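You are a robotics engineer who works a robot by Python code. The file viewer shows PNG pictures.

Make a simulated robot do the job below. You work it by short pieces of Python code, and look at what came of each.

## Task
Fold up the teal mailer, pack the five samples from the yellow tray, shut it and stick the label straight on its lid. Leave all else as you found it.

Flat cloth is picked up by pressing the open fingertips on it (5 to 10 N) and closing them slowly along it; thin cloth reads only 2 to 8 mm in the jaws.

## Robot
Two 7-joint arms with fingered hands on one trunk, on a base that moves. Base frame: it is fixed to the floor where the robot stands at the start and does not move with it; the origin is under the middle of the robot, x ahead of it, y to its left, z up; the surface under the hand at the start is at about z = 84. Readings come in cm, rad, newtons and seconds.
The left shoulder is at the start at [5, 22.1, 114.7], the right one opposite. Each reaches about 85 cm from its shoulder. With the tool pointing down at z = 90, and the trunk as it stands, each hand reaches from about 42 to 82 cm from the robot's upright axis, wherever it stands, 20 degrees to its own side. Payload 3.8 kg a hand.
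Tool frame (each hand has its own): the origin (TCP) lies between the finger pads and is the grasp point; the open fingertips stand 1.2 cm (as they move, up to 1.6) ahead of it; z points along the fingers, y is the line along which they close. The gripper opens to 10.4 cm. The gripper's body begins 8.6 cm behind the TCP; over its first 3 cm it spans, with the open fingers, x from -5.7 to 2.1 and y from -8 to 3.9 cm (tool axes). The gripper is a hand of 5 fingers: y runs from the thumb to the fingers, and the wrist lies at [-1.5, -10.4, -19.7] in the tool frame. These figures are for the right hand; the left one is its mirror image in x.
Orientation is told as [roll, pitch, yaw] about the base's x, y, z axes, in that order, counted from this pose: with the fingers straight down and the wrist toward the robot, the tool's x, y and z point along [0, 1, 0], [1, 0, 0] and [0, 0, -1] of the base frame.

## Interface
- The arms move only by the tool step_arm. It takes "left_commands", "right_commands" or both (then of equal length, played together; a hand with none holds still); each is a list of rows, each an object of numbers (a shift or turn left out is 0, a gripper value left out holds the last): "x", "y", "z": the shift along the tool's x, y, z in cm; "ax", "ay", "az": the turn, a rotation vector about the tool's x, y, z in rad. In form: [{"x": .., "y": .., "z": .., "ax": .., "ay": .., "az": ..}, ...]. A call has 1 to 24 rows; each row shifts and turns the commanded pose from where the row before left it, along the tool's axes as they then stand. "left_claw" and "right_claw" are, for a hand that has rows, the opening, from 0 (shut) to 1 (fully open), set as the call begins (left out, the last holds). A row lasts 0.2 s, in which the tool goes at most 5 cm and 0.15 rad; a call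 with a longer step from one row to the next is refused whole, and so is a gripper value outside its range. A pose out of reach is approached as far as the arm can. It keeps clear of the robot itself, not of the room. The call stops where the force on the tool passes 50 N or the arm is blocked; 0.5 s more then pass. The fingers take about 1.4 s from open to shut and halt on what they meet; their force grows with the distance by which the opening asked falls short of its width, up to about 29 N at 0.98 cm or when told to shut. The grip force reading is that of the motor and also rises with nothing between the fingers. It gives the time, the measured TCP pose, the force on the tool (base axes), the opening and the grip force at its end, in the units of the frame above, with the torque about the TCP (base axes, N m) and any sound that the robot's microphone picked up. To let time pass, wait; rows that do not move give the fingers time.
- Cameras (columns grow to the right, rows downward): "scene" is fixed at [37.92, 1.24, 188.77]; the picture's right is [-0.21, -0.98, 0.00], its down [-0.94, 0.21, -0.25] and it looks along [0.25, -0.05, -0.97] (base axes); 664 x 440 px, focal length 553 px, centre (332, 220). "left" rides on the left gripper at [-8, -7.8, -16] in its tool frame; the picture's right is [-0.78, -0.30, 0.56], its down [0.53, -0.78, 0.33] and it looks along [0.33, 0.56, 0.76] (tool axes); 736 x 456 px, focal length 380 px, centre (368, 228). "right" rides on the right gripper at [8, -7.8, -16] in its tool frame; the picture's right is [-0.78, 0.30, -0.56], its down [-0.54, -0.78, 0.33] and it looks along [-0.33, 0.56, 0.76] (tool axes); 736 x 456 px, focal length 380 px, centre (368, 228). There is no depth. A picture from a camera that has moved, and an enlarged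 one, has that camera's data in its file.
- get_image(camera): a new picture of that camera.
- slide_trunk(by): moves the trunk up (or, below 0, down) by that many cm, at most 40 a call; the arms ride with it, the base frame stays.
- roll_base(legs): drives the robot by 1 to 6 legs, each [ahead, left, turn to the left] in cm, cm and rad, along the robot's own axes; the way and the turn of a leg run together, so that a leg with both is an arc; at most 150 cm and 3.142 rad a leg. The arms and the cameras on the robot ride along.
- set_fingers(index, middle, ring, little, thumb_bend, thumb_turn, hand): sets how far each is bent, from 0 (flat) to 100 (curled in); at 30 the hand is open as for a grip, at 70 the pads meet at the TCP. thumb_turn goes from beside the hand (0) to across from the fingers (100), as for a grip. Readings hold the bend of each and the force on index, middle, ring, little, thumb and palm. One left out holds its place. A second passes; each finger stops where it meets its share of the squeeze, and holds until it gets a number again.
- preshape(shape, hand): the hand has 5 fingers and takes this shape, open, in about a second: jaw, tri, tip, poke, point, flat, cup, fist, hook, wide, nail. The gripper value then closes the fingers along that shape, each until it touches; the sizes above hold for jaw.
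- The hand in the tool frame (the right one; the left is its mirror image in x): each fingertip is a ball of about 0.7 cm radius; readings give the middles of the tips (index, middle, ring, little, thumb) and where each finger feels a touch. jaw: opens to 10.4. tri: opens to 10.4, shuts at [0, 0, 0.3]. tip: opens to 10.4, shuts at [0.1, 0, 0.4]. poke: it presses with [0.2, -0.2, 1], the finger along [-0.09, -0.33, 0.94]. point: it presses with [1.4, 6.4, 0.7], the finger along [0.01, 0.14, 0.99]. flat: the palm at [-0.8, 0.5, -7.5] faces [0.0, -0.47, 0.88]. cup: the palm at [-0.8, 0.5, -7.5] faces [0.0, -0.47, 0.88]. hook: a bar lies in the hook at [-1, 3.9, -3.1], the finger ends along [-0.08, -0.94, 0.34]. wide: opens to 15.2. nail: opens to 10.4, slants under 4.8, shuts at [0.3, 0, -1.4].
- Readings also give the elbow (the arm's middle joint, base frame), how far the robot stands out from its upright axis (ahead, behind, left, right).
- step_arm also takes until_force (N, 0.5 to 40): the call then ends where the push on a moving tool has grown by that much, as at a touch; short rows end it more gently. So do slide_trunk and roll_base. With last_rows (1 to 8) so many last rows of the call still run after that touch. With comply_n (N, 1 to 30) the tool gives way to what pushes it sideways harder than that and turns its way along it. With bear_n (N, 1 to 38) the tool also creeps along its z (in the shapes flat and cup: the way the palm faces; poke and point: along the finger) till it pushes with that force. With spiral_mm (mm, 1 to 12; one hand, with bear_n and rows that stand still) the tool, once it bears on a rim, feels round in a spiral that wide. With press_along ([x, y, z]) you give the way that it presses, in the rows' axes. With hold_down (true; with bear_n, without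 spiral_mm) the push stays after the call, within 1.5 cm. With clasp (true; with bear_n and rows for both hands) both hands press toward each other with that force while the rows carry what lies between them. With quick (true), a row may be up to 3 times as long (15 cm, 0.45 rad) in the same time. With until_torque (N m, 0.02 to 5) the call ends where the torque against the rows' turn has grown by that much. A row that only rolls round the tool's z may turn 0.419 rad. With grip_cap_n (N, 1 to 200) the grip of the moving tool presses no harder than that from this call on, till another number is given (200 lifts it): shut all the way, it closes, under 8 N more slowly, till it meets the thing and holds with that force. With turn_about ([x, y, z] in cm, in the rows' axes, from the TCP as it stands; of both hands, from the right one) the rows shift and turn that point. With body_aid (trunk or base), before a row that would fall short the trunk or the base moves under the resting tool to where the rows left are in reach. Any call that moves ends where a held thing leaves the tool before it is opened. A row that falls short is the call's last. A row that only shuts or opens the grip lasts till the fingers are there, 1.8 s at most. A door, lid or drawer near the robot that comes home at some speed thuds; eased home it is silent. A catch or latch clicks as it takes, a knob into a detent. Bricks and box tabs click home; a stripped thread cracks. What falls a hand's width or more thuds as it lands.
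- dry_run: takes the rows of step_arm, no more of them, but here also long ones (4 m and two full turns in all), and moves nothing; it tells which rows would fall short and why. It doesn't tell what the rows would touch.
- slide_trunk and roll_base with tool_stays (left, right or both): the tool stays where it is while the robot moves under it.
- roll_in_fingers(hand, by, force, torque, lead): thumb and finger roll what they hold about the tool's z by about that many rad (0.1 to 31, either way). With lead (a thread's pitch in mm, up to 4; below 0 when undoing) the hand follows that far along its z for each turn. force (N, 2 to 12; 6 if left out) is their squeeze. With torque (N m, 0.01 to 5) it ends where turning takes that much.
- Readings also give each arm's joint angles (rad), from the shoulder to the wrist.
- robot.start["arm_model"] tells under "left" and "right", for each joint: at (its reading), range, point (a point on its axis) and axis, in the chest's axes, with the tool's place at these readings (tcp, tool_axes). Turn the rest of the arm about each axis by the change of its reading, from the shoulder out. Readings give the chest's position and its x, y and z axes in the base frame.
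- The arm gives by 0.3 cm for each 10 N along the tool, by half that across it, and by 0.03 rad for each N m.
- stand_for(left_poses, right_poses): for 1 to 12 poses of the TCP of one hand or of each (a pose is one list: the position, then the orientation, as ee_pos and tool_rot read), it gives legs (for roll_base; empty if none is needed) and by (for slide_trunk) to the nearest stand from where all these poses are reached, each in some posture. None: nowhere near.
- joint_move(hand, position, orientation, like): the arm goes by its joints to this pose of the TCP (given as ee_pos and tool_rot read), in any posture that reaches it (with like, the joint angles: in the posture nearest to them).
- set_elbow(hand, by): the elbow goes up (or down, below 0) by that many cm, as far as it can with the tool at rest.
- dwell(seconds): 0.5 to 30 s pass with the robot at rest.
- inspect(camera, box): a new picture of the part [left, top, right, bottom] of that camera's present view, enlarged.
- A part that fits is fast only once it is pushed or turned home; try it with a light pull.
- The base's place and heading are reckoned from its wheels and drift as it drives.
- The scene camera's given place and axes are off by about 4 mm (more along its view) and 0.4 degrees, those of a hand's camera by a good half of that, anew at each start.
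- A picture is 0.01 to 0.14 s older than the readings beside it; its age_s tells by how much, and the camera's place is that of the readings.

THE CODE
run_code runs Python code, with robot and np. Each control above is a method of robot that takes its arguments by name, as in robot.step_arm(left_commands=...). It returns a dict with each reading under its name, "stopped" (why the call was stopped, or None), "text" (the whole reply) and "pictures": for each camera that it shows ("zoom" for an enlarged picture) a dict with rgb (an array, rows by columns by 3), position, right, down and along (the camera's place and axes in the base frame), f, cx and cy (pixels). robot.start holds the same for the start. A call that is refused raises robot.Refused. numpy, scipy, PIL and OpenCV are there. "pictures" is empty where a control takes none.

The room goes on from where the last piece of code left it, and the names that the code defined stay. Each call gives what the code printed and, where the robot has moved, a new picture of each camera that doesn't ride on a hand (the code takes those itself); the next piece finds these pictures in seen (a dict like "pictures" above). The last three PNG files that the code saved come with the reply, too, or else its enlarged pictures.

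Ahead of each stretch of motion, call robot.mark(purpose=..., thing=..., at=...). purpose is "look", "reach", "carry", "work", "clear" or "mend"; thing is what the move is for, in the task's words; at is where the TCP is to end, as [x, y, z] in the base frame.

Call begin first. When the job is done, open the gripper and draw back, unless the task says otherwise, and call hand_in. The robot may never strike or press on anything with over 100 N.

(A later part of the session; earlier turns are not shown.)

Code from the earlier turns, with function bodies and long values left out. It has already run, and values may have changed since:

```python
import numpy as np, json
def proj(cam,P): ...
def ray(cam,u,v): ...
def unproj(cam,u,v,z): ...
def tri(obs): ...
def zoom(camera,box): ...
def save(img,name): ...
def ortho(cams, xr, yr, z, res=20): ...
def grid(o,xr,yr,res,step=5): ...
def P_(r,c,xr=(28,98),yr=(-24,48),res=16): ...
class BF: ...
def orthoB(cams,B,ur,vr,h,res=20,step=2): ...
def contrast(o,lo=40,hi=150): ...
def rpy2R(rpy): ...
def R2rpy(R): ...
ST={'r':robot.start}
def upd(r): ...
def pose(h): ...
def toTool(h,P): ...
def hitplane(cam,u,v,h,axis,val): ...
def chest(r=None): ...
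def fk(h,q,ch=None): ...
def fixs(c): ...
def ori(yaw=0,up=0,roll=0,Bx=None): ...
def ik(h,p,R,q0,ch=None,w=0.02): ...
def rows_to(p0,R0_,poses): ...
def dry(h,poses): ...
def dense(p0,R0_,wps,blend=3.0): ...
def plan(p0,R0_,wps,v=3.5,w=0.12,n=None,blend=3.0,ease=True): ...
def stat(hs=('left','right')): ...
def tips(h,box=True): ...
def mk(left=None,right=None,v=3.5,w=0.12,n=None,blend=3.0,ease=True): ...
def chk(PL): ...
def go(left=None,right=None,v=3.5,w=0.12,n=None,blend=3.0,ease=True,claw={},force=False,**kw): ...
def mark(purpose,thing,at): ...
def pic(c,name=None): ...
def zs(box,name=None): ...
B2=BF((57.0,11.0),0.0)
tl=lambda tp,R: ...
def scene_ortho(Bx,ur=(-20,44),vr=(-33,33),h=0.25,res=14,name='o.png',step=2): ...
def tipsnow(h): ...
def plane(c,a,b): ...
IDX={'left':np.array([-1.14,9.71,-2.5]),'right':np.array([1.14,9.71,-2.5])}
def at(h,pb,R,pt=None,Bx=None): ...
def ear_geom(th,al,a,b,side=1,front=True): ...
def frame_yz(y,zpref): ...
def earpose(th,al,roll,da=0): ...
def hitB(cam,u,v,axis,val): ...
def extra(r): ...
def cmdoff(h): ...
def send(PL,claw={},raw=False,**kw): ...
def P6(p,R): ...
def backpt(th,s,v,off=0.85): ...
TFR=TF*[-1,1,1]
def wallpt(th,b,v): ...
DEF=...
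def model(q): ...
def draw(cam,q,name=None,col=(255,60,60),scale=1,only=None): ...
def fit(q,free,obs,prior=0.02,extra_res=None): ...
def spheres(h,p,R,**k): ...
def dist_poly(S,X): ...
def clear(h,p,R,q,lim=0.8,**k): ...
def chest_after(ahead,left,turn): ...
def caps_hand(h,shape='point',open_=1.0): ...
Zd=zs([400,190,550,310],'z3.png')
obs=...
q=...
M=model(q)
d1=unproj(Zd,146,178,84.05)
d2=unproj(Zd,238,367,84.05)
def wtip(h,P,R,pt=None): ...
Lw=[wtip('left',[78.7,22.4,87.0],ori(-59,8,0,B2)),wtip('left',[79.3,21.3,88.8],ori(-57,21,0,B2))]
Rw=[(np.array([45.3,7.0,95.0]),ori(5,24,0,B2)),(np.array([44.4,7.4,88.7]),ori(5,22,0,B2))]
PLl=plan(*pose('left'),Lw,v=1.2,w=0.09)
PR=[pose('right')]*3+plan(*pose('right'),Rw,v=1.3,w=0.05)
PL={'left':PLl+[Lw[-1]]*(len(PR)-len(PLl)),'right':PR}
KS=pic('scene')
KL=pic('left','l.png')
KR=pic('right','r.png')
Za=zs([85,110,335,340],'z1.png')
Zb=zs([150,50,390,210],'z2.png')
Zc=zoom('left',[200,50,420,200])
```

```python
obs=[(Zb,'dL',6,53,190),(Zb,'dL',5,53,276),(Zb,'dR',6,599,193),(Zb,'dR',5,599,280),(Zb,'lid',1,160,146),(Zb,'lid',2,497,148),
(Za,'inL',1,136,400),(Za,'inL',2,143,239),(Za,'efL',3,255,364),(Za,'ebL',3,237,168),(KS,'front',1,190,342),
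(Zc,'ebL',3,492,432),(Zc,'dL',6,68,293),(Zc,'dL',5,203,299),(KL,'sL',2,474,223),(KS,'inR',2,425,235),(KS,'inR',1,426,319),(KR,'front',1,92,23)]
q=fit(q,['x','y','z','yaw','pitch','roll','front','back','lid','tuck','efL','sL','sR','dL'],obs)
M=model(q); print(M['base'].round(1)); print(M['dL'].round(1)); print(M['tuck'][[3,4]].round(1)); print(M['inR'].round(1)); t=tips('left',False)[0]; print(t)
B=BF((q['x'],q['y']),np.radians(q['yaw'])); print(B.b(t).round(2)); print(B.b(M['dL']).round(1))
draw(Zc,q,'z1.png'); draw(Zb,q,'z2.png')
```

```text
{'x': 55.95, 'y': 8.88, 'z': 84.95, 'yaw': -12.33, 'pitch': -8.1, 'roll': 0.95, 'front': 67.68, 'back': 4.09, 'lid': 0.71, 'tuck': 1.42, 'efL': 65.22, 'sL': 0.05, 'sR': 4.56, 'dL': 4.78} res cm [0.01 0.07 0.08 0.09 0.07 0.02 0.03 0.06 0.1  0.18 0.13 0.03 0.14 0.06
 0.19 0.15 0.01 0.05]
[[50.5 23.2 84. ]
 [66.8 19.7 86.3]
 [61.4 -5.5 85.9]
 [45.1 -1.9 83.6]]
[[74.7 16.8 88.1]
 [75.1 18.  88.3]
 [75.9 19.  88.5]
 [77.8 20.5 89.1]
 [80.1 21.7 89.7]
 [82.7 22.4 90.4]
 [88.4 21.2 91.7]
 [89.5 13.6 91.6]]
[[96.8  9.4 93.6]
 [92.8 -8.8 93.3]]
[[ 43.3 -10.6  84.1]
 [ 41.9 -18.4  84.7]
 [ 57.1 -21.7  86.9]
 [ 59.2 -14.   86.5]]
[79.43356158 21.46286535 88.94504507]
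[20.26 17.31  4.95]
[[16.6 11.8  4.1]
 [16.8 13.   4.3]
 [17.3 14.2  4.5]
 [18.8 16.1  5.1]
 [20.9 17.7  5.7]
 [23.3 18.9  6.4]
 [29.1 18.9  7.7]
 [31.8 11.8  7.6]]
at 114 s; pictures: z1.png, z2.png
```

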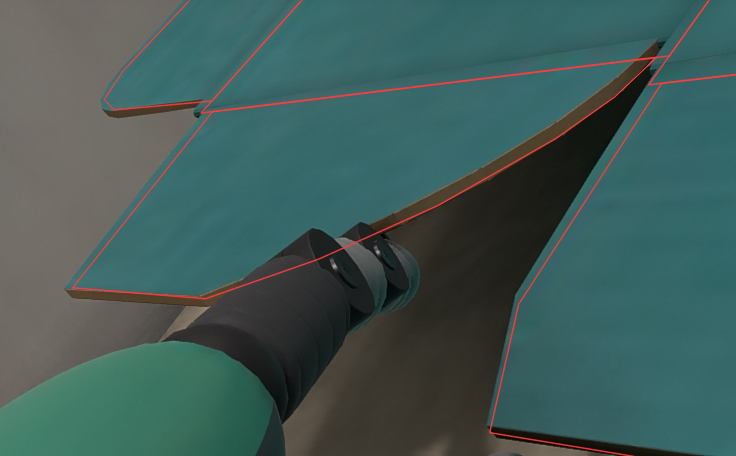

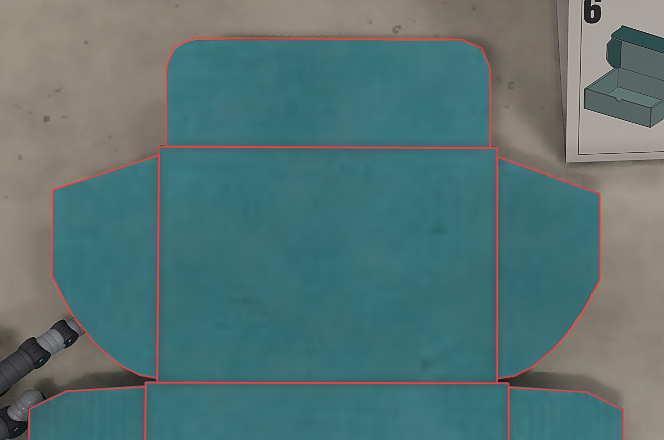

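```python
for yaw,up in [(-50,20),(-55,18),(-60,18)]:
    k=at('left',[22.8,14.4,5.3],ori(yaw,up)); print(yaw,up,clear('left',*k,q),dry('left',[k])[:120])
Bf=BF((56.0,8.9),np.radians(-12.5))
BK=[(22,14.5,14.5,-55,18),(45,14.5,15,-62,12),(65,14,14.5,-72,10),(85,13.5,14,-85,10),(100,11,12,-92,8),(110,7,10.3,-97,6),(125,6.8,9.5,-95,0),(145,6.6,9,-88,-8),(165,6.5,9,-80,-16)]
for mv in [(0,0,0),(0,0,-0.17),(0,5,-0.17),(2,5,-0.1)]:
    ch=chest_after(*mv); qq=ST['r']['left_joint angles']; out=[]
    for th,s,v,yaw,up in BK:
        k=at('left',backpt(th,s,v),ori(yaw,up,0,Bf),Bx=Bf); qq,e=ik('left',*k,qq,ch); out.append((round(float(e),1),round(float(qq[3]),2),round(float(qq[5]),2)))
        if mv==(0,0,0): print(th,clear('left',*k,dict(DEF,x=56,y=8.9,yaw=-12.5,back=th)))
    print(mv,out)
for u0,yaw,up in [(-3,15,-3),(-3,30,-3),(-2,40,-3),(-3,30,-10)]:
    k=at('right',[u0,1,1],ori(yaw,up,0,Bf),pt=TFR[1],Bx=Bf); m=dict(DEF,x=56,y=8.9,yaw=-12.5,back=165,lid=-25,efL=65)
    print(u0,yaw,up,dry('right',[k])[:100],clear('right',*k,m,shape='flat'))
```

```text
-50 20 {'index-dL': -0.9, 'thumb-table': 0.6} every row is in reach
-55 18 {'index-dL': -0.9} left hand would fall short: row 1 (row 1: the arm is stretched; short by 0.5 cm and 0.017 rad; the last pose is in reach
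-60 18 {'index-dL': -0.9} left hand would fall short: row 1 (row 1: the arm is stretched; short by 1.8 cm and 0.105 rad; the last pose is in reach
22 {'index-dL': -0.9, 'thumb-table': 0.4}
45 {'index-dL': -0.8}
65 {'index-dL': -0.8}
85 {'index-dL': -0.6}
100 {'index-lid': -0.0, 'index-dL': -0.0}
110 {'index-back': -0.0, 'thumb-ebL': -0.1, 'index-ebL': 0.6, 'index-lid': 0.5, 'index-dL': 0.7}
125 {'index-back': -0.0, 'thumb-ebL': -0.0, 'index-lid': 0.7}
145 {'index-back': -0.0, 'thumb-ebL': -0.0}
165 {'index-back': -0.0}
(0, 0, 0) [(0.3, 0.19, -1.4), (0.0, 0.38, -1.6), (0.0, 0.47, -1.77), (0.0, 0.39, -1.93), (0.0, 0.69, -1.98), (0.0, 0.65, -1.94), (0.0, 1.01, -1.92), (0.0, 1.34, -1.85), (0.0, 1.56, -1.8)]
(0, 0, -0.17) [(0.0, 0.69, -1.47), (0.0, 0.79, -1.65), (0.0, 0.83, -1.8), (0.0, 0.8, -1.95), (0.0, 0.96, -1.96), (0.0, 0.95, -1.93), (0.0, 1.21, -1.87), (0.0, 1.5, -1.77), (0.0, 1.7, -1.72)]
(0, 5, -0.17) [(0.0, 0.95, -1.4), (0.0, 1.02, -1.59), (0.0, 1.05, -1.75), (0.0, 1.03, -1.91), (0.0, 1.15, -1.94), (0.0, 1.12, -1.91), (0.0, 1.34, -1.87), (0.0, 1.61, -1.8), (0.0, 1.79, -1.77)]
(2, 5, -0.1) [(0.0, 1.01, -1.41), (0.0, 1.08, -1.6), (0.0, 1.11, -1.75), (0.0, 1.09, -1.9), (0.0, 1.19, -1.92), (0.0, 1.17, -1.9), (0.0, 1.38, -1.85), (0.0, 1.64, -1.78), (0.0, 1.82, -1.74)]
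-3 15 -3 every row is in reach {'finger-base': -0.1, 'thumb-front': -1.0, 'palm-front': 0.3, 'wrist-tuck': -1.1, 'finger-table': 0.2}
-3 30 -3 every row is in reach {'finger-base': -0.1, 'thumb-front': -1.0, 'palm-front': 0.7, 'palm-lid': 0.2, 'cam-tuck': 0.5, 'palm-tuck': -0.0, 'wrist-tuck': -2.7, 'finger-table': 0.2}
-2 40 -3 every row is in reach {'finger-base': -0.1, 'thumb-front': -0.3, 'finger-lid': 0.0, 'palm-lid': -1.7, 'wrist-lid': 0.1, 'palm-dR': -0.3, 'cam-tuck': -1.0, 'palm-tuck': -1.6, 'wrist-tuck': -3.3, 'finger-table': 0.2}
-3 30 -10 every row is in reach {'finger-base': -0.1, 'thumb-front': 0.3, 'finger-lid': 0.3, 'palm-lid': -1.7, 'thumb-tuck': 0.7, 'cam-tuck': -0.1, 'palm-tuck': -2.0, 'wrist-tuck': -2.5, 'finger-table': 0.2}
at 114 s; pictures: scene
```

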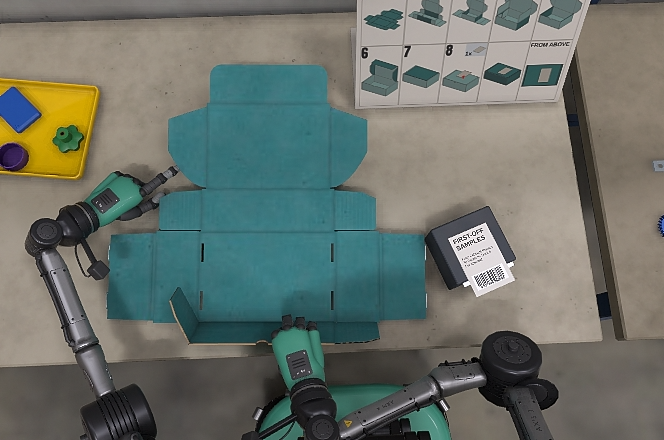

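```python
k=at('left',[22.7,14.5,5.8],ori(-47,24)); print(clear('left',*k,q))
mark('reach','teal mailer',k[0])
go(left=[k],v=1.2); stat(); KL=pic('left','l.png'); Zb=zs([150,50,390,210],'z2.png'); Zd=zs([380,190,550,330],'z3.png')
```

```text
{'thumb-ebL': 0.8, 'index-dL': -0.9, 'thumb-table': 0.6}
  > left_touch: [[-1.38, 7.96, -4.41], -, -, -, -]
  > right_touch: [[0.69, 0.18, 0.62], [-0.87, -0.3, 0.34], [-2.67, -0.92, -0.02], -, [0.0, -0.38, 0.23]]
left n 5 err [ 0.02 -0.03 -0.21] 0.001
L tcp [78.32 25.42 83.36] box [18.33 20.94 -0.64] rpy [ -0.1 -24.  -59.4] F [0.7, -0.2, -0.3] w 4.66 ff [1.3, 0.1, 0.1, 0.1, 0.0, 0.0] q [0.93, 0.55, 0.01, 0.72, 1.41, -1.32, -1.41]
R tcp [44.39  7.51 88.56] box [-11.    -3.8    4.56] rpy [ -0.3 -21.8   5.4] F [0.0, -0.2, 2.4] w 0.01 ff [27.7, 1.3, 2.1, 0.0, 30.1, 0.0] q [0.98, 0.13, -1.57, 2.15, -0.18, -1.8, 1.35]
at 115 s; pictures: scene, l.png, z2.png, z3.png
```

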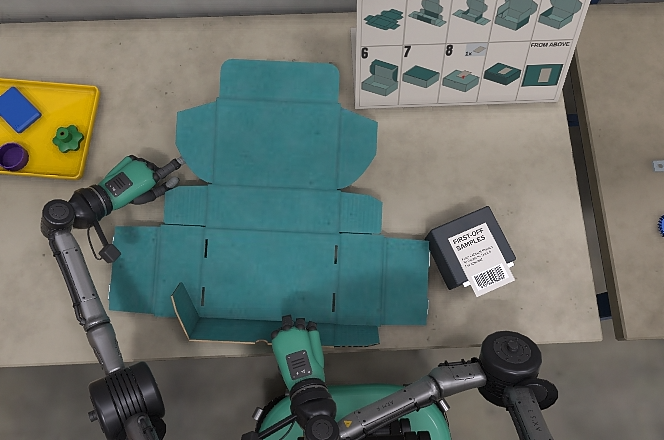

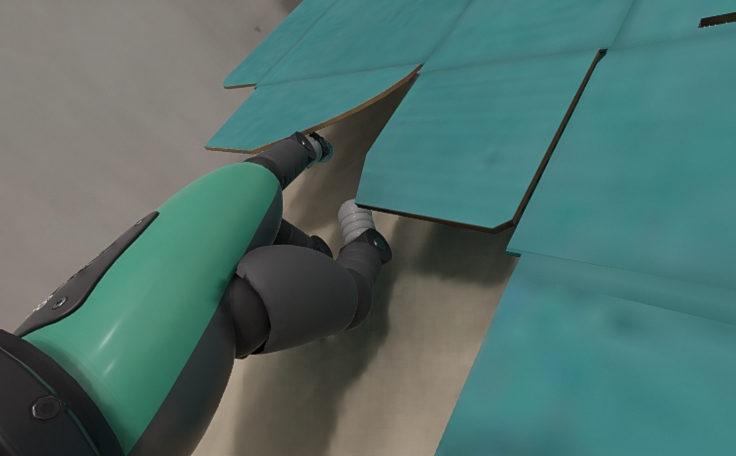

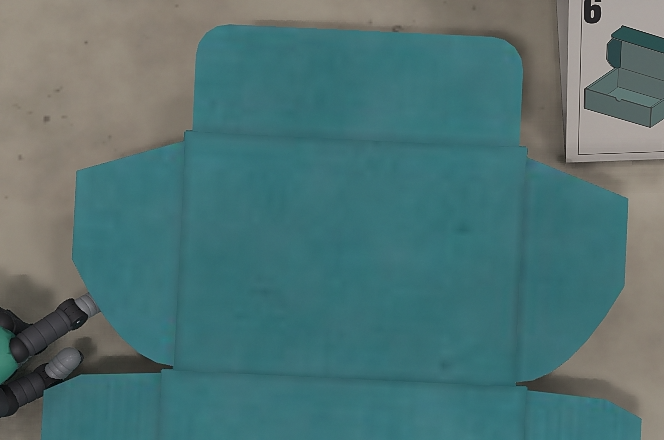

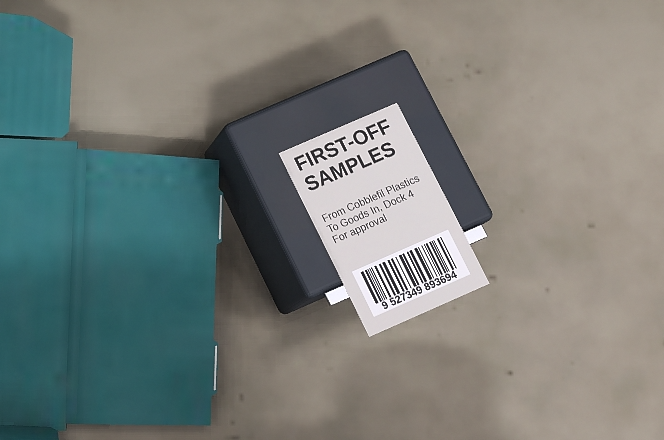

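```python
B=BF((56.0,8.45),np.radians(-14.6))
p,R=pose('right'); Rf=ori(25,-6); pin=at('right',[-2.0,2.0,1.1],Rf,pt=TFR[1]); pre=(pin[0]+[0,0,9],Rf)
print(B.b(pre[0]),dry('right',[pre,pin]))
mark('reach','teal mailer',pin[0])
PL=mk(right=[(p+[0,0,4],ori(20,14)),pre],v=2.0,blend=2); PL['right']=[(p,R)]*5+PL['right']
assert chk(PL); send(PL,claw={'right':1.0})
upd(robot.preshape(shape='flat',hand='right'))
stat(); print(ST['r']['right_fingertips']); KS=pic('scene'); KL=pic('left','l.png'); KR=pic('right','r.png'); Zb=zs([150,50,390,210],'z2.png')
```

```text
[-12.13866164  -1.45885096   9.40950002] every row is in reach
right n 11 err [-0.12 -0.01  0.23] 0.003
L tcp [78.3  25.43 83.39] box [17.3  22.05 -0.61] rpy [  0.1 -24.  -59.4] F [-0.6, -0.1, -0.1] w 5.13 ff [0.1, 0.0, 0.0, 0.0, 0.1, 0.0] q [0.93, 0.55, 0.01, 0.72, 1.41, -1.32, -1.4]
R tcp [43.81 10.08 93.66] box [-12.21  -1.5    9.66] rpy [ 0.2  5.7 10.5] F [-0.2, 0.1, -0.3] w 0.0 ff [0.0, 0.1, 0.0, 0.1, 0.0, 0.1] q [1.08, -0.08, -1.22, 1.96, 0.47, -1.96, 1.15]
[[1.21, 9.36, -2.17], [-0.99, 10.13, -1.43], [-3.21, 9.64, -2.15], [-5.46, 7.24, -3.29], [4.56, 5.25, -4.58]]
at 124 s; pictures: scene, l.png, r.png, z2.png
```

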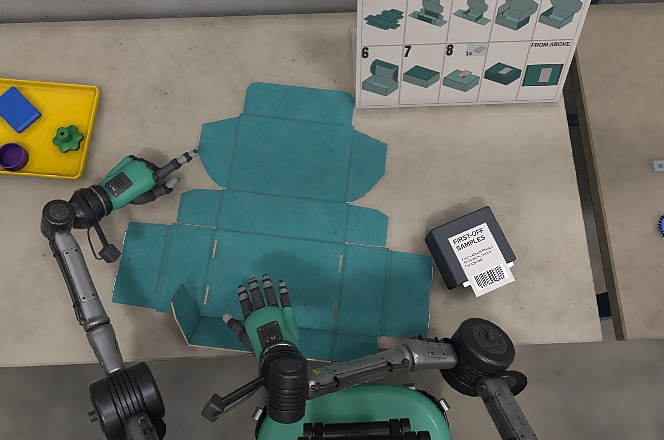

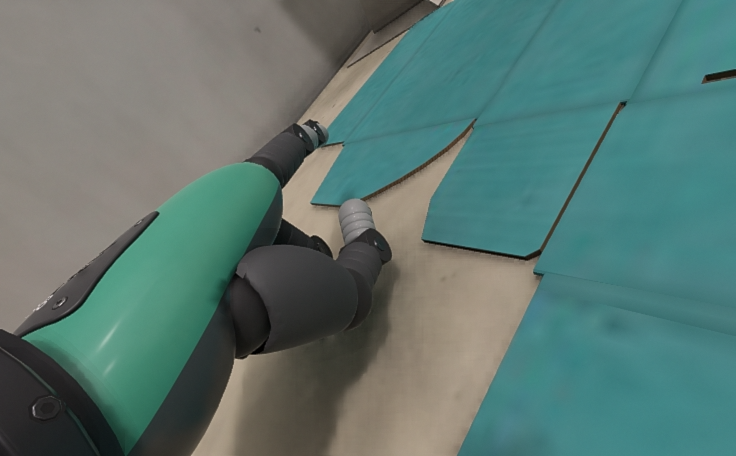

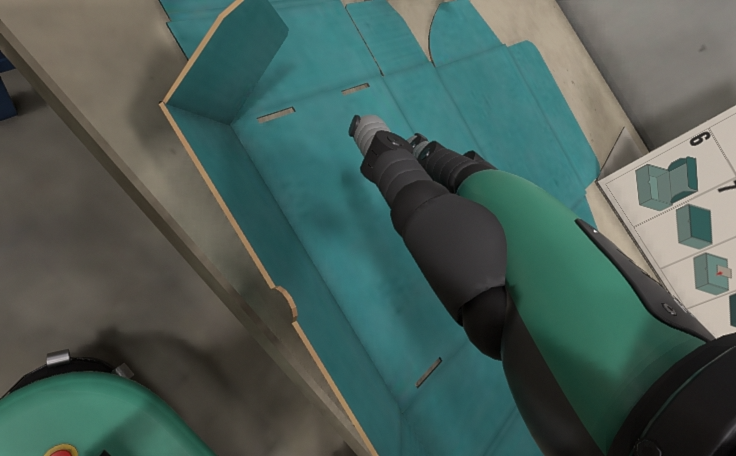

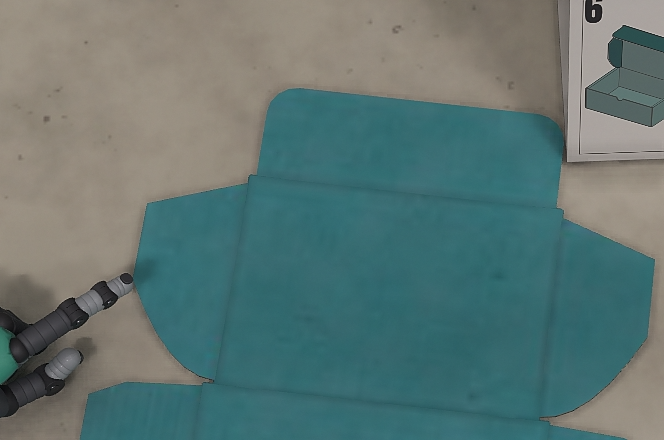

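```python
B=BF((54.5,8.0),np.radians(-18))
T=scene_ortho(B,ur=(-22,44),vr=(-40,35),res=15)
```

```text
at 124 s; pictures: o.png
```

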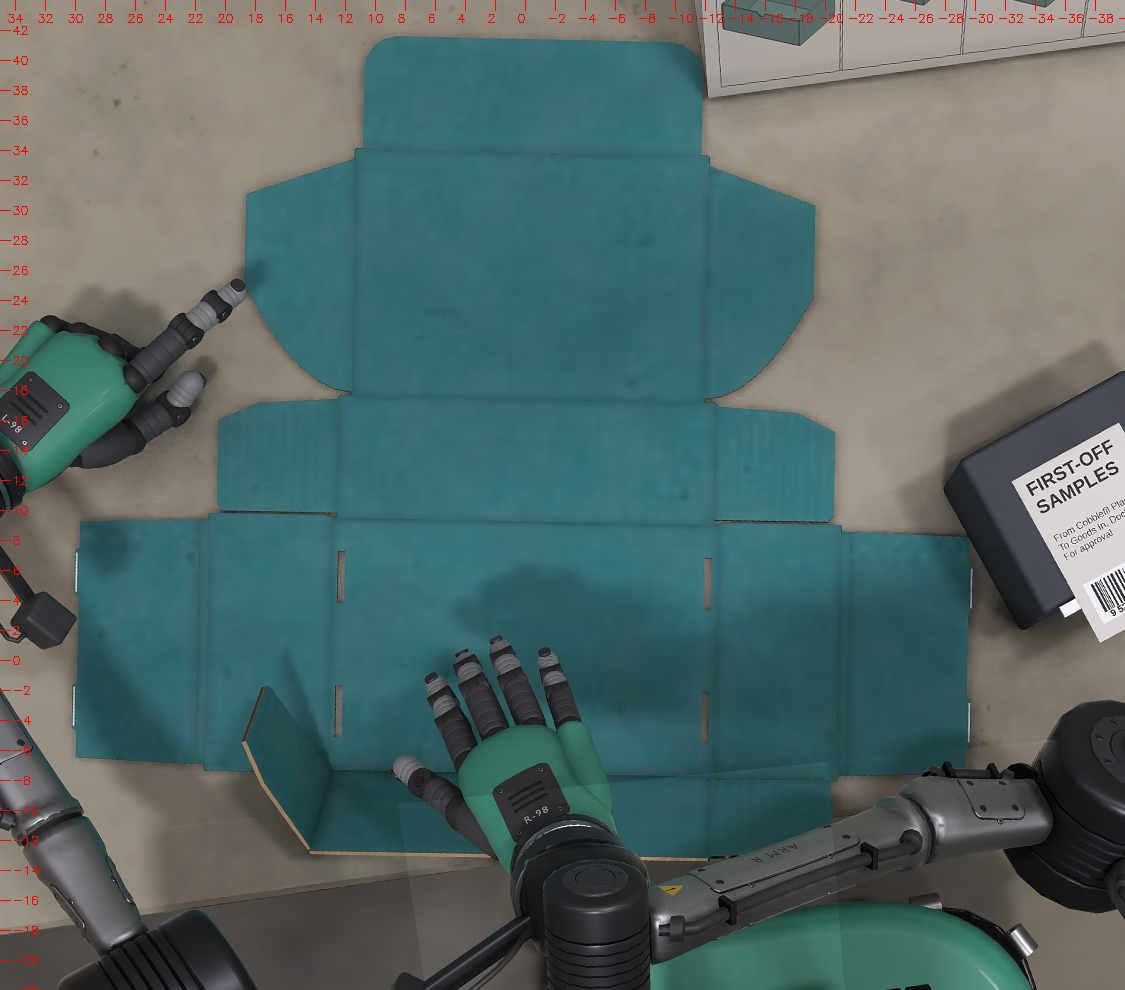

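```python
B=BF(B.w([0.9,0.1,0])[:2],np.radians(-19.1)); q=dict(DEF,x=B.c[0],y=B.c[1],yaw=-19.1,efL=65); print(B.c)
G=B.w(wallpt(49,5.4,-3.8)); print(G)
for yaw,up in [(-5,15),(0,18),(0,12)]:
    Rg=ori(yaw,up,0,B2); print(yaw,up,dry('right',[(G+[0,0,4],Rg),(G,Rg)])[:100],clear('right',G,Rg,q,shape='jaw',open_=0.55))
def blank_at(P,yaw,tilt=4.7):
    Bx=BF((0,0),np.radians(yaw)); c=np.array([P[0],P[1],0])+Bx.d([11.6,3.8,0]); Bx=BF(c[:2],np.radians(yaw))
    return Bx,dict(DEF,x=c[0],y=c[1],z=84.2+40.7*np.sin(np.radians(tilt)),yaw=yaw,pitch=tilt,efL=65)
KEY=[((43.3,8.6),-19.1),((44.0,9.8),-16),((44.9,9.0),-8),((45.7,7.4),2),((46.4,6.0),11.5)]
Lw=[];Rw=[]
for P,yaw in KEY:
    Bx,m=blank_at(P,yaw); k=at('left',[9.2,24.5,1.3],ori(-60,-28,0,B2),Bx=Bx); Lw.append(k); Rw.append((np.array([P[0],P[1],92.5]),ori(max(0,yaw+4),18,0,B2)))
    print(yaw,clear('left',*k,m),model(m)['inR'][[1,2],:2].round(1).tolist(),model(m)['tuck'][[2,5],:2].round(1).tolist())
print(dry('left',Lw)[:200]); print(dry('right',Rw)[:200])
```

```text
[55.38685256  7.81699036 84.        ]
[42.85816545  8.13405583 88.27543173]
-5 15 every row is in reach {'thumb-front': 0.8}
0 18 every row is in reach {'thumb-front': 0.8}
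0 12 every row is in reach {'thumb-front': 0.6}
-19.1 {'thumb-inL': 0.1, 'index-inL': -0.5, 'index-table': 0.5} [[38.4, -17.0], [53.2, -22.2]] [[96.8, 5.4], [89.8, -14.8]]
-16 {'thumb-inL': 0.2, 'index-inL': -0.4, 'index-table': 0.5} [[40.5, -16.1], [55.6, -20.4]] [[97.6, 9.5], [91.7, -11.0]]
-8 {'thumb-inL': 0.3, 'index-inL': -0.3, 'index-table': 0.5} [[45.0, -17.1], [60.6, -19.3]] [[98.0, 16.2], [95.0, -5.0]]
2 {'thumb-inL': 0.4, 'index-inL': -0.1, 'index-table': 0.5} [[50.3, -18.3], [66.1, -17.8]] [[96.7, 23.7], [97.5, 2.3]]
11.5 {'thumb-inL': 0.4, 'index-inL': 0.0, 'index-table': 0.5} [[55.2, -18.6], [70.6, -15.4]] [[94.0, 30.5], [98.3, 9.5]]
every row is in reach
every row is in reach
at 124 s; pictures: scene
```

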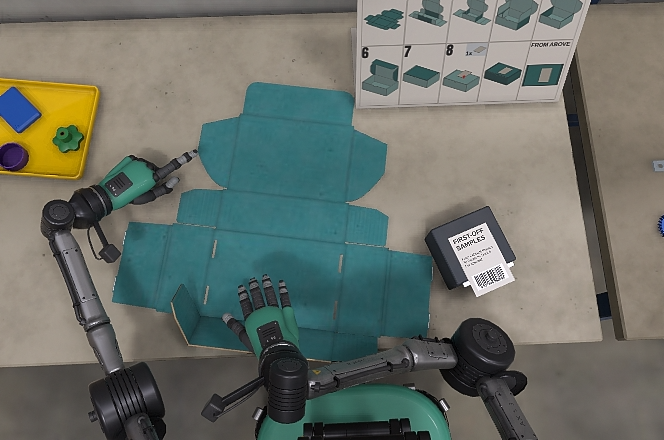

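```python
mark('mend','teal mailer',G)
upd(robot.preshape(shape='jaw',hand='right'))
Rg=ori(-4,16,0,B2); RLh=ori(-60,-32,0,B2)
Lw=[at('left',[17,24,5.5],ori(-60,-8,0,B2)),at('left',[10.8,24.5,1.4],RLh)]
PL=mk(right=[(G+[-0.8,0,4.2],Rg),(G,Rg)],left=Lw,v=2.2,blend=2)
print([clear('left',*k,q,lim=0.3) for k in PL['left']]); print([clear('right',*k,q,lim=0.3,shape='jaw',open_=0.6) for k in PL['right']])
assert chk(PL); send(PL,claw={'right':0.55})
p,R=pose('right'); send({'right':[(p,R)]*2},claw={'right':0})
stat(); KR=pic('right','r.png'); KL=pic('left','l.png')
```

```text
[{}, {}, {}, {}, {}, {}, {}, {}, {}, {}]
[{}, {}, {}, {}, {}, {}, {}, {}, {}, {}]
DRY: right hand would fall short: row 7 (row 7: the arm would meet the robot's body; short by 0.5 cm and 0.035 rad; another posture of the arm reaches the last pose; with body_aid the robot looks for a place from which the rows are in reach)
Traceback (most recent call last):
  File "code58", line 8, in <module>
    assert chk(PL); send(PL,claw={'right':0.55})
           ~~~^^^^
AssertionError
at 125 s; pictures: scene
```

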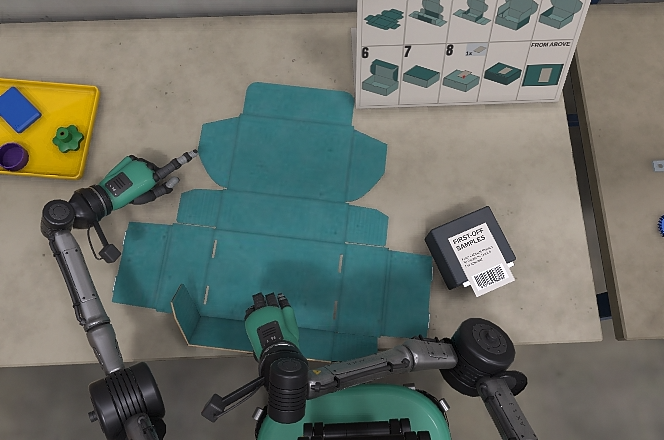

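```python
Rg=ori(0,13,0,B2)
PL=mk(right=[(G+[-0.3,0,3.8],Rg),(G,Rg)],left=Lw,v=2.2,blend=2)
print([clear('right',*k,q,lim=0.3,shape='jaw',open_=0.6) for k in PL['right']])
assert chk(PL); send(PL,claw={'right':0.55})
p,R=pose('right'); send({'right':[(p,R)]*2},claw={'right':0})
stat(); KR=pic('right','r.png'); KL=pic('left','l.png')
```

```text
[{}, {}, {}, {}, {}, {}, {}, {}, {}, {}]
left n 10 err [-0.06  0.02 -0.02] 0.004
right n 10 err [-0.06 -0.   -0.19] 0.009
  > left_mean force: [0.02, 0.11, -0.03]
  > right_mean force: [0.45, -0.28, 1.15]
  > right_touch: [[0.62, 0.66, 0.52], [-0.87, 0.42, 1.03], -, -, [-0.01, -0.05, -0.22]]
right n 2 err [ 0.2  -0.03  0.4 ] 0.02
L tcp [69.85 36.27 88.27] box [ 4.36 31.62  4.27] rpy [ -0.1  31.9 -59.8] F [0.4, -0.7, -0.3] w 5.13 ff [0.0, 0.0, 0.1, 0.0, 0.1, 0.0] q [1.1, 0.75, -0.45, 1.02, 0.9, -1.78, -0.95]
R tcp [43.    8.1  88.49] box [-11.8   -3.79   4.49] rpy [  0.2 -13.7   0.1] F [2.0, -1.2, 5.4] w 0.55 ff [17.6, 8.6, 0.0, 0.0, 20.7, 0.0] q [1.15, 0.04, -1.6, 2.1, 0.13, -1.92, 1.56]
at 130 s; pictures: scene, r.png, l.png
```

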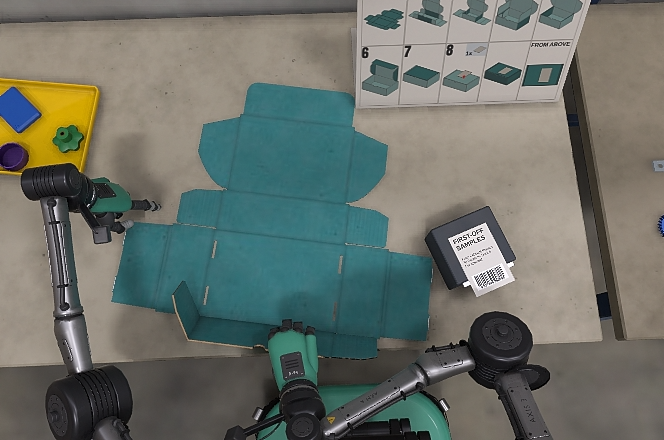

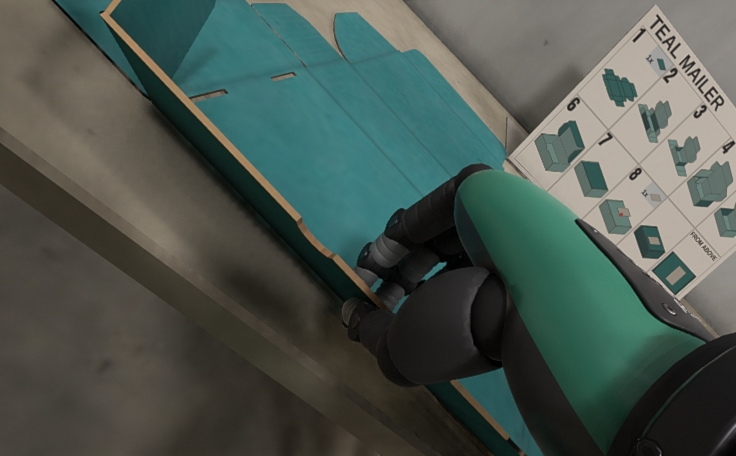

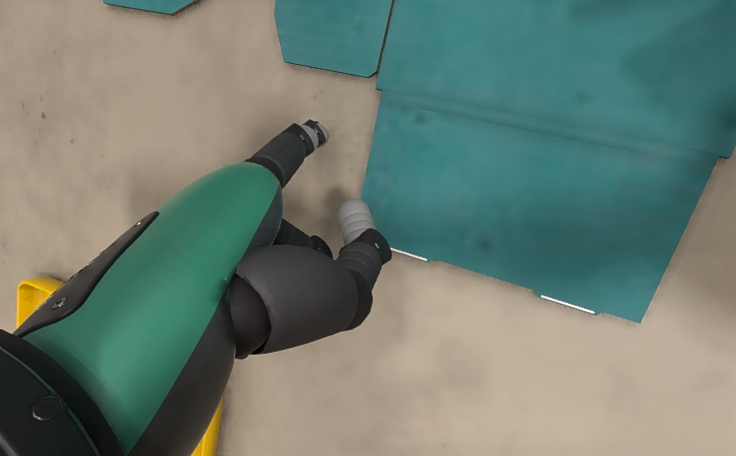

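```python
Lw=[];Rw=[]
for P,yaw in KEY:
    Bx,m=blank_at(P,yaw,3.7); Lw.append(at('left',[9.3 if yaw>-19 else 10.0,24.5,1.2],RLh,Bx=Bx)); Rw.append((np.array([P[0],P[1],91.6]),ori(max(0,yaw+4),16,0,B2)))
NS=[3,3,4,4,4]; PL={'left':[],'right':[]}; a=pose('left'); b=pose('right')
for kl,kr,n in zip(Lw,Rw,NS):
    PL['left']+=plan(*a,[kl],v=9,w=1,n=n,ease=False); PL['right']+=plan(*b,[kr],v=9,w=1,n=n,ease=False); a,b=kl,kr
assert chk(PL); mark('mend','teal mailer',Rw[-1][0]); send(PL)
stat(); KS=pic('scene'); KL=pic('left','l.png'); KR=pic('right','r.png'); Za=zs([65,120,315,360],'z1.png')
```

```text
> left_touch: [[-1.22, 10.33, -2.38], -, -, -, -]
  > right_touch: [[0.65, 0.31, 0.38], [-0.34, 0.07, 0.71], -, -, [0.11, -0.13, 0.13]]
left n 18 err [ 0.13 -0.09  0.12] 0.006
right n 18 err [-0.06  0.05 -0.07] 0.015
L tcp [57.65 46.62 88.24] box [-10.56  37.41   4.24] rpy [  0.   32.  -60.3] F [-0.3, 0.1, 0.6] w 5.43 ff [0.3, 0.0, 0.0, 0.1, 0.0, 0.0] q [0.42, 1.23, -0.08, 1.48, 1.29, -1.69, -0.93]
R tcp [46.34  6.05 91.53] box [-7.97 -4.63  7.53] rpy [ -0.2 -15.2  15.4] F [0.8, 0.7, -1.5] w 0.22 ff [14.1, 11.8, 0.0, 0.0, 25.1, 0.0] q [1.25, 0.26, -1.51, 2.22, 0.26, -1.62, 1.33]
at 135 s; pictures: scene, l.png, r.png, z1.png
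```

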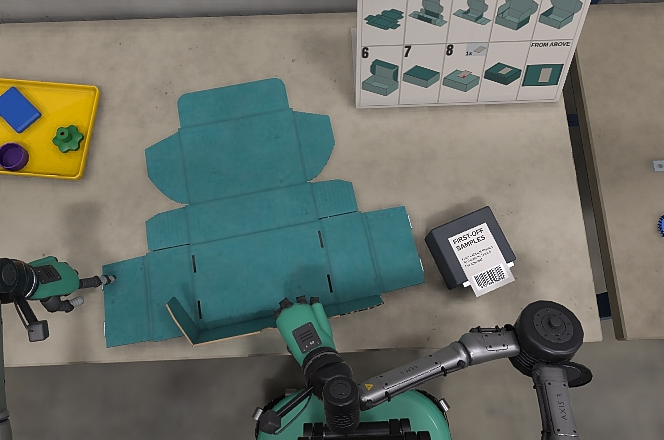

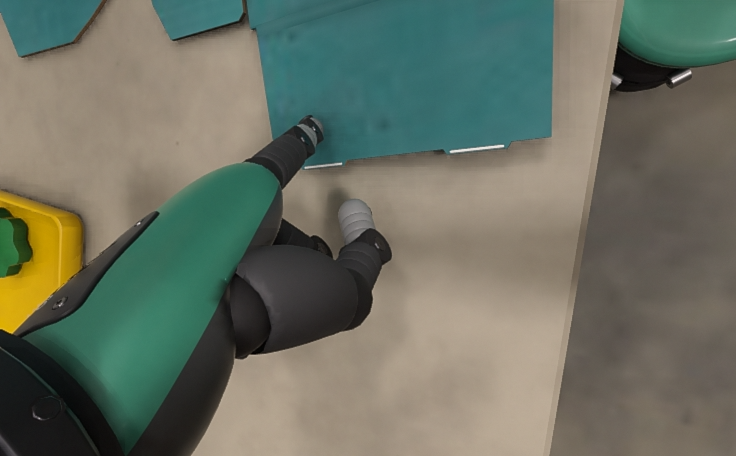

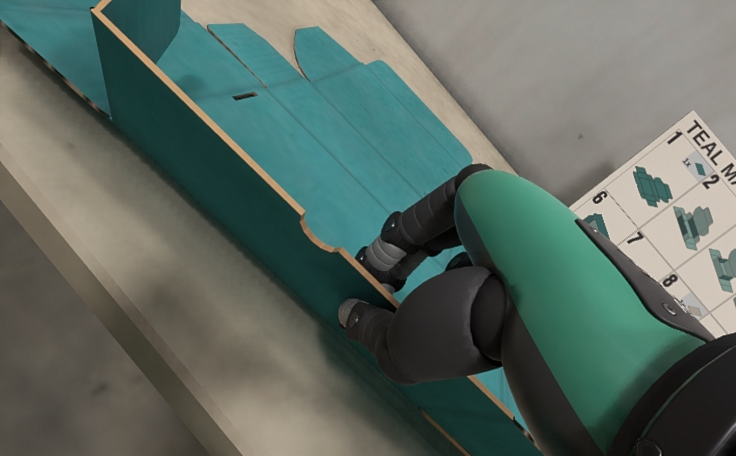

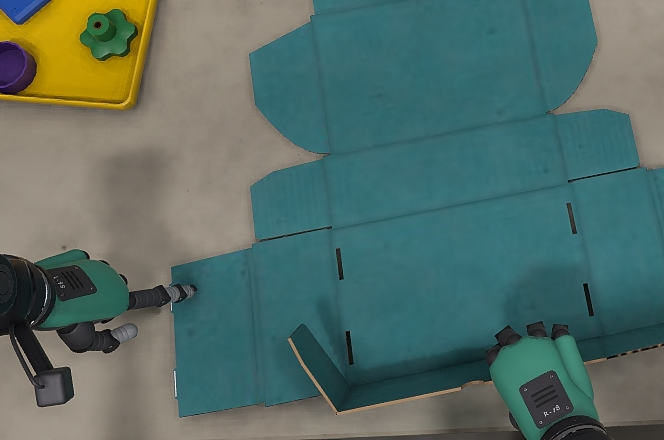

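```python
Bx=BF((57.0,12.0),np.radians(11))
RLp=ori(-70,-22,0,Bx)
Lw=[(pose('left')[0]+[2,-1,4.0],pose('left')[1]),at('left',[11.8,9.5,4.0],RLp,Bx=Bx)]
p,R=pose('right')
mark('reach','teal mailer',Lw[-1][0])
go(left=Lw,right=[(np.array([46.4,6.2,91.6]),ori(26,17,0,B2))],v=2.2,w=0.03,blend=3)
stat(); KS=pic('scene'); KL=pic('left','l.png'); KR=pic('right'); T=scene_ortho(Bx,res=15,h=0.5)
```

```text
> right_touch: [[0.84, 0.2, 0.39], [-0.58, -0.1, 0.68], -, -, [0.08, -0.25, 0.07]]
left n 10 err [-0.1   0.33 -0.35] 0.006
right n 10 err [-0.03 -0.02 -0.06] 0.006
L tcp [62.61 32.97 88.88] box [-1.41 26.13  4.88] rpy [ -0.1  22.3 -59.1] F [0.1, -0.1, 0.4] w 5.07 ff [0.0, 0.0, 0.0, 0.0, 0.1, 0.0] q [0.69, 0.97, -0.23, 1.56, 1.2, -1.72, -0.7]
R tcp [46.37  6.18 91.54] box [-7.98 -4.5   7.54] rpy [  0.1 -16.7  25.9] F [0.2, -0.6, -0.4] w 0.19 ff [14.0, 9.4, 0.0, 0.0, 23.7, 0.0] q [1.25, 0.36, -1.5, 2.26, 0.3, -1.4, 1.21]
at 138 s; pictures: scene, l.png, o.png
```

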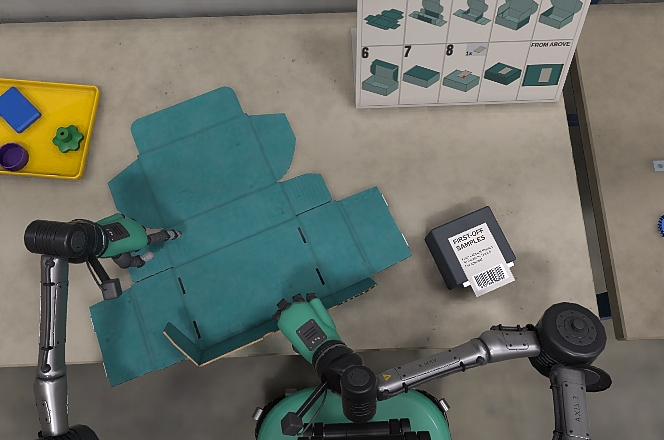

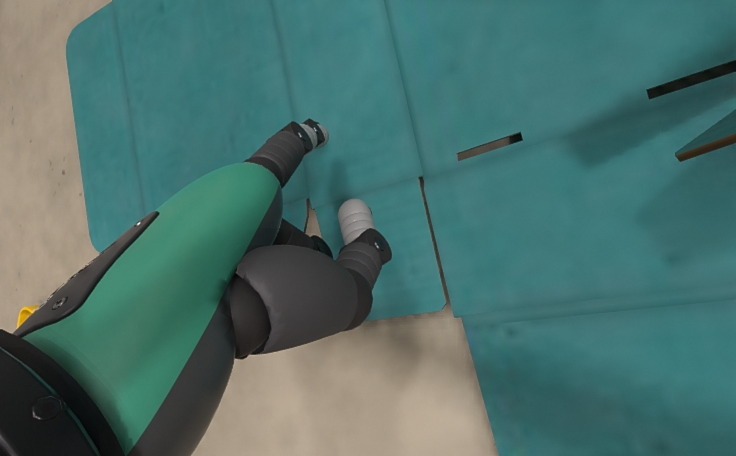

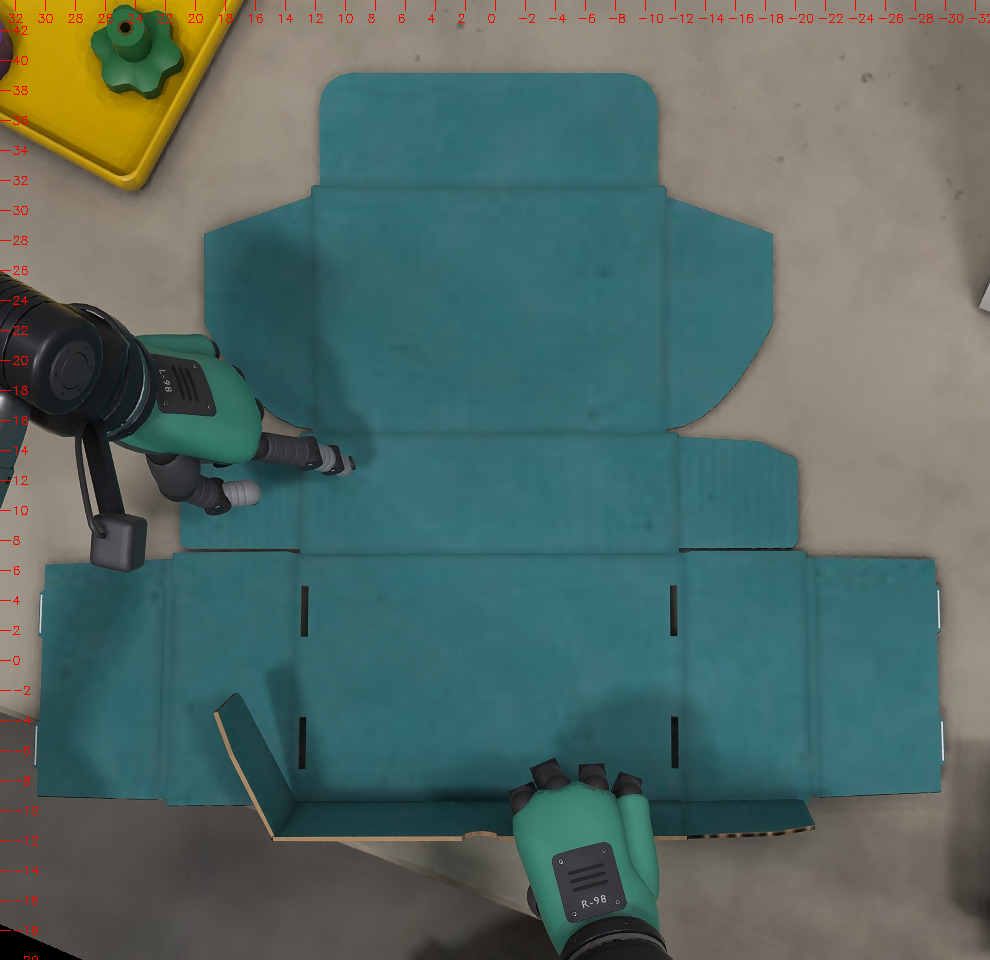

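```python
B=BF(Bx.w([-1.45,0.4,0])[:2],np.radians(11.2)); print(B.c)
def tilt_q(g,front=50):
    c=B.w([8.4-8.4*np.cos(np.radians(g)),0,0.2+8.4*np.sin(np.radians(g))])
    return dict(DEF,x=c[0],y=c[1],z=c[2],yaw=np.degrees(B.ang),pitch=g,back=g,front=front,efL=65)
p,R=pose('right'); Pb=B.b(p); print('pinch',Pb)
def pinch_at(g,front,b=5.3):
    t=np.radians(g); f=np.radians(g+front); return np.array([8.4-16.8*np.cos(t)-b*np.cos(f),Pb[1],0.2+16.8*np.sin(t)+b*np.sin(f)])
print(pinch_at(7,60),pinch_at(8,58))
for yaw,up in [(-75,-18),(-85,-18),(-85,-12)]:
    k=at('left',[11.2,7.0,1.0],ori(yaw,up)); print(yaw,up,dry('left',[k])[:80],[clear('left',*k,tilt_q(g),lim=1.2) for g in (30,45)])
Rw=[(B.w(pinch_at(g,fr)),ori(yaw,up)) for g,fr,yaw,up in [(15,55,10,16),(25,51,6,13),(35,49,3,7),(45,48,2,0)]]
print(dry('right',Rw)[:200])
```

```text
[55.50031699 12.11597783 84.        ]
pinch [-10.10940232  -4.04950686   7.54      ]
[-10.34565033  -4.04950686   7.12608069] [-10.39220776  -4.04950686   7.37989902]
-75 -18 every row is in reach [{'index-back': -0.1, 'index-table': 0.2}, {'cam-efL': 0.4, 'index-back': -0.1, 'index-table': 0.2}]
-85 -18 every row is in reach [{'index-back': -0.1, 'index-table': 0.2}, {'index-back': -0.1, 'index-table': 0.2}]
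-85 -12 every row is in reach [{'index-back': -0.1, 'thumb-ebL': 0.6, 'thumb-table': 0.9, 'index-table': 0.2}, {'index-back': -0.1, 'thumb-ebL': 0.6, 'thumb-table': 0.9, 'index-table': 0.2}]
every row is in reach
at 138 s; pictures: scene
```

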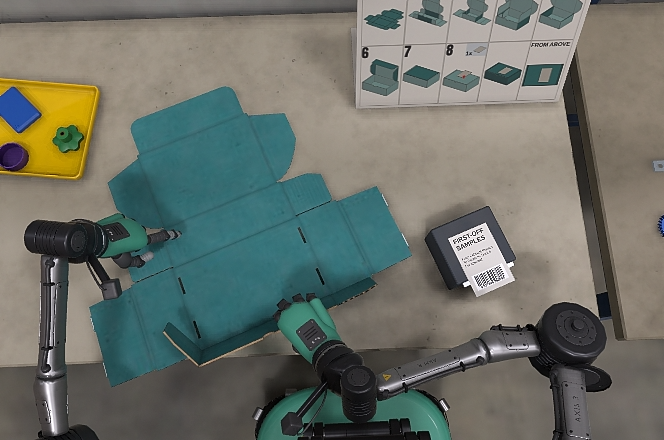

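```python
RLp=ori(-86,-22); k=at('left',[11.2,7.0,1.35],RLp)
mark('work','teal mailer',k[0])
go(left=[(k[0]+[0,0,1.2],RLp),k],v=1.6,blend=1)
def press(h,N,n=5,hold=True,d=(0,0,-1)):
    p,R=pose(h); return send({h:[(p,R)]*n},bear_n=N,hold_down=hold,press_along=[float(x) for x in R.T@np.array(d,float)])
press('left',13); stat(); print(tips('left').round(2)[0])
```

```text
> right_touch: [[0.78, 0.22, 0.39], [-0.57, -0.06, 0.56], -, -, [0.07, -0.37, 0.16]]
left n 5 err [-0.14 -0.18  0.2 ] 0.008
  > left_mean force: [-0.42, 2.09, 6.27]
  > left_touch: [[-1.22, 10.06, -2.42], -, -, -, -]
  > right_mean force: [0.42, -0.43, -1.19]
  > right_touch: [[0.76, 0.13, 0.44], [-1.14, -0.25, 0.32], -, -, [-0.03, -0.32, 0.13]]
left n 5 err [ 0.21  0.07 -1.3 ] 0.028
L tcp [63.76 30.87 85.48] box [11.75 16.79  1.48] rpy [  0.1  20.6 -74.4] F [-1.2, 5.0, 6.5] w 5.45 ff [7.3, 0.0, 0.0, 0.0, 0.0, 0.0] q [0.71, 0.91, -0.3, 1.49, 1.21, -1.68, -0.96]
R tcp [46.25  6.16 91.44] box [-10.23  -4.05   7.44] rpy [  0.1 -16.7  25.8] F [0.3, -1.4, -0.6] w 0.04 ff [15.5, 6.8, 0.0, 0.1, 23.1, 0.1] q [1.25, 0.37, -1.5, 2.26, 0.3, -1.4, 1.21]
[11.34  6.37  0.7 ]
at 141 s; pictures: scene
```

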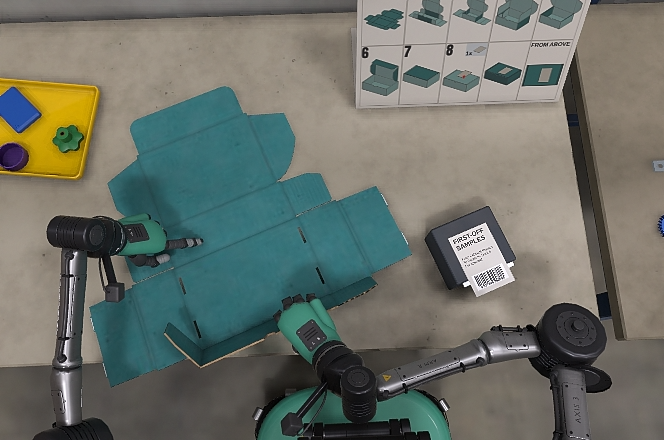

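```python
Rw=[(B.w(pinch_at(g,fr)),ori(yaw,up)) for g,fr,yaw,up in [(15,56,11,16),(25,52,7,13),(35,49,4,7),(46,48,2,0)]]
mark('work','teal mailer',Rw[-1][0])
go(right=Rw,v=1.2,w=0.06,blend=2)
stat(); print(tips('left').round(2)[0],ST['r']['left_fingertips'][0]); KS=pic('scene'); KL=pic('left','l.png'); KR=pic('right','r.png'); draw(KS,tilt_q(46,48),'o.png',scale=2)
```

```text
> left_touch: [[-1.27, 10.24, -2.66], -, -, -, -]
  > right_touch: [[0.58, 0.05, 0.2], [-1.05, -0.12, 0.36], [-2.66, -0.14, 0.09], -, [-0.05, -0.36, 0.17]]
right n 12 err [ 0.09 -0.12  0.12] 0.008
L tcp [63.73 30.54 85.2 ] box [11.65 16.47  1.2 ] rpy [  0.2  19.1 -74.7] F [0.3, -2.2, 11.2] w 5.54 ff [11.9, 0.0, 0.0, 0.0, 0.0, 0.0] q [0.69, 0.9, -0.3, 1.48, 1.22, -1.66, -0.97]
R tcp [ 53.53   7.46 101.69] box [-2.84 -4.18 17.69] rpy [ 0.2 -0.2 13.5] F [-2.6, 2.4, -1.7] w 0.09 ff [10.9, 7.8, 6.1, 0.2, 26.0, 0.0] q [1.52, 0.07, -1.23, 1.78, 0.83, -1.67, 1.11]
[11.06  5.79  0.8 ] [-1.35, 10.16, -3.11]
at 143 s; pictures: scene, l.png, r.png, o.png
```

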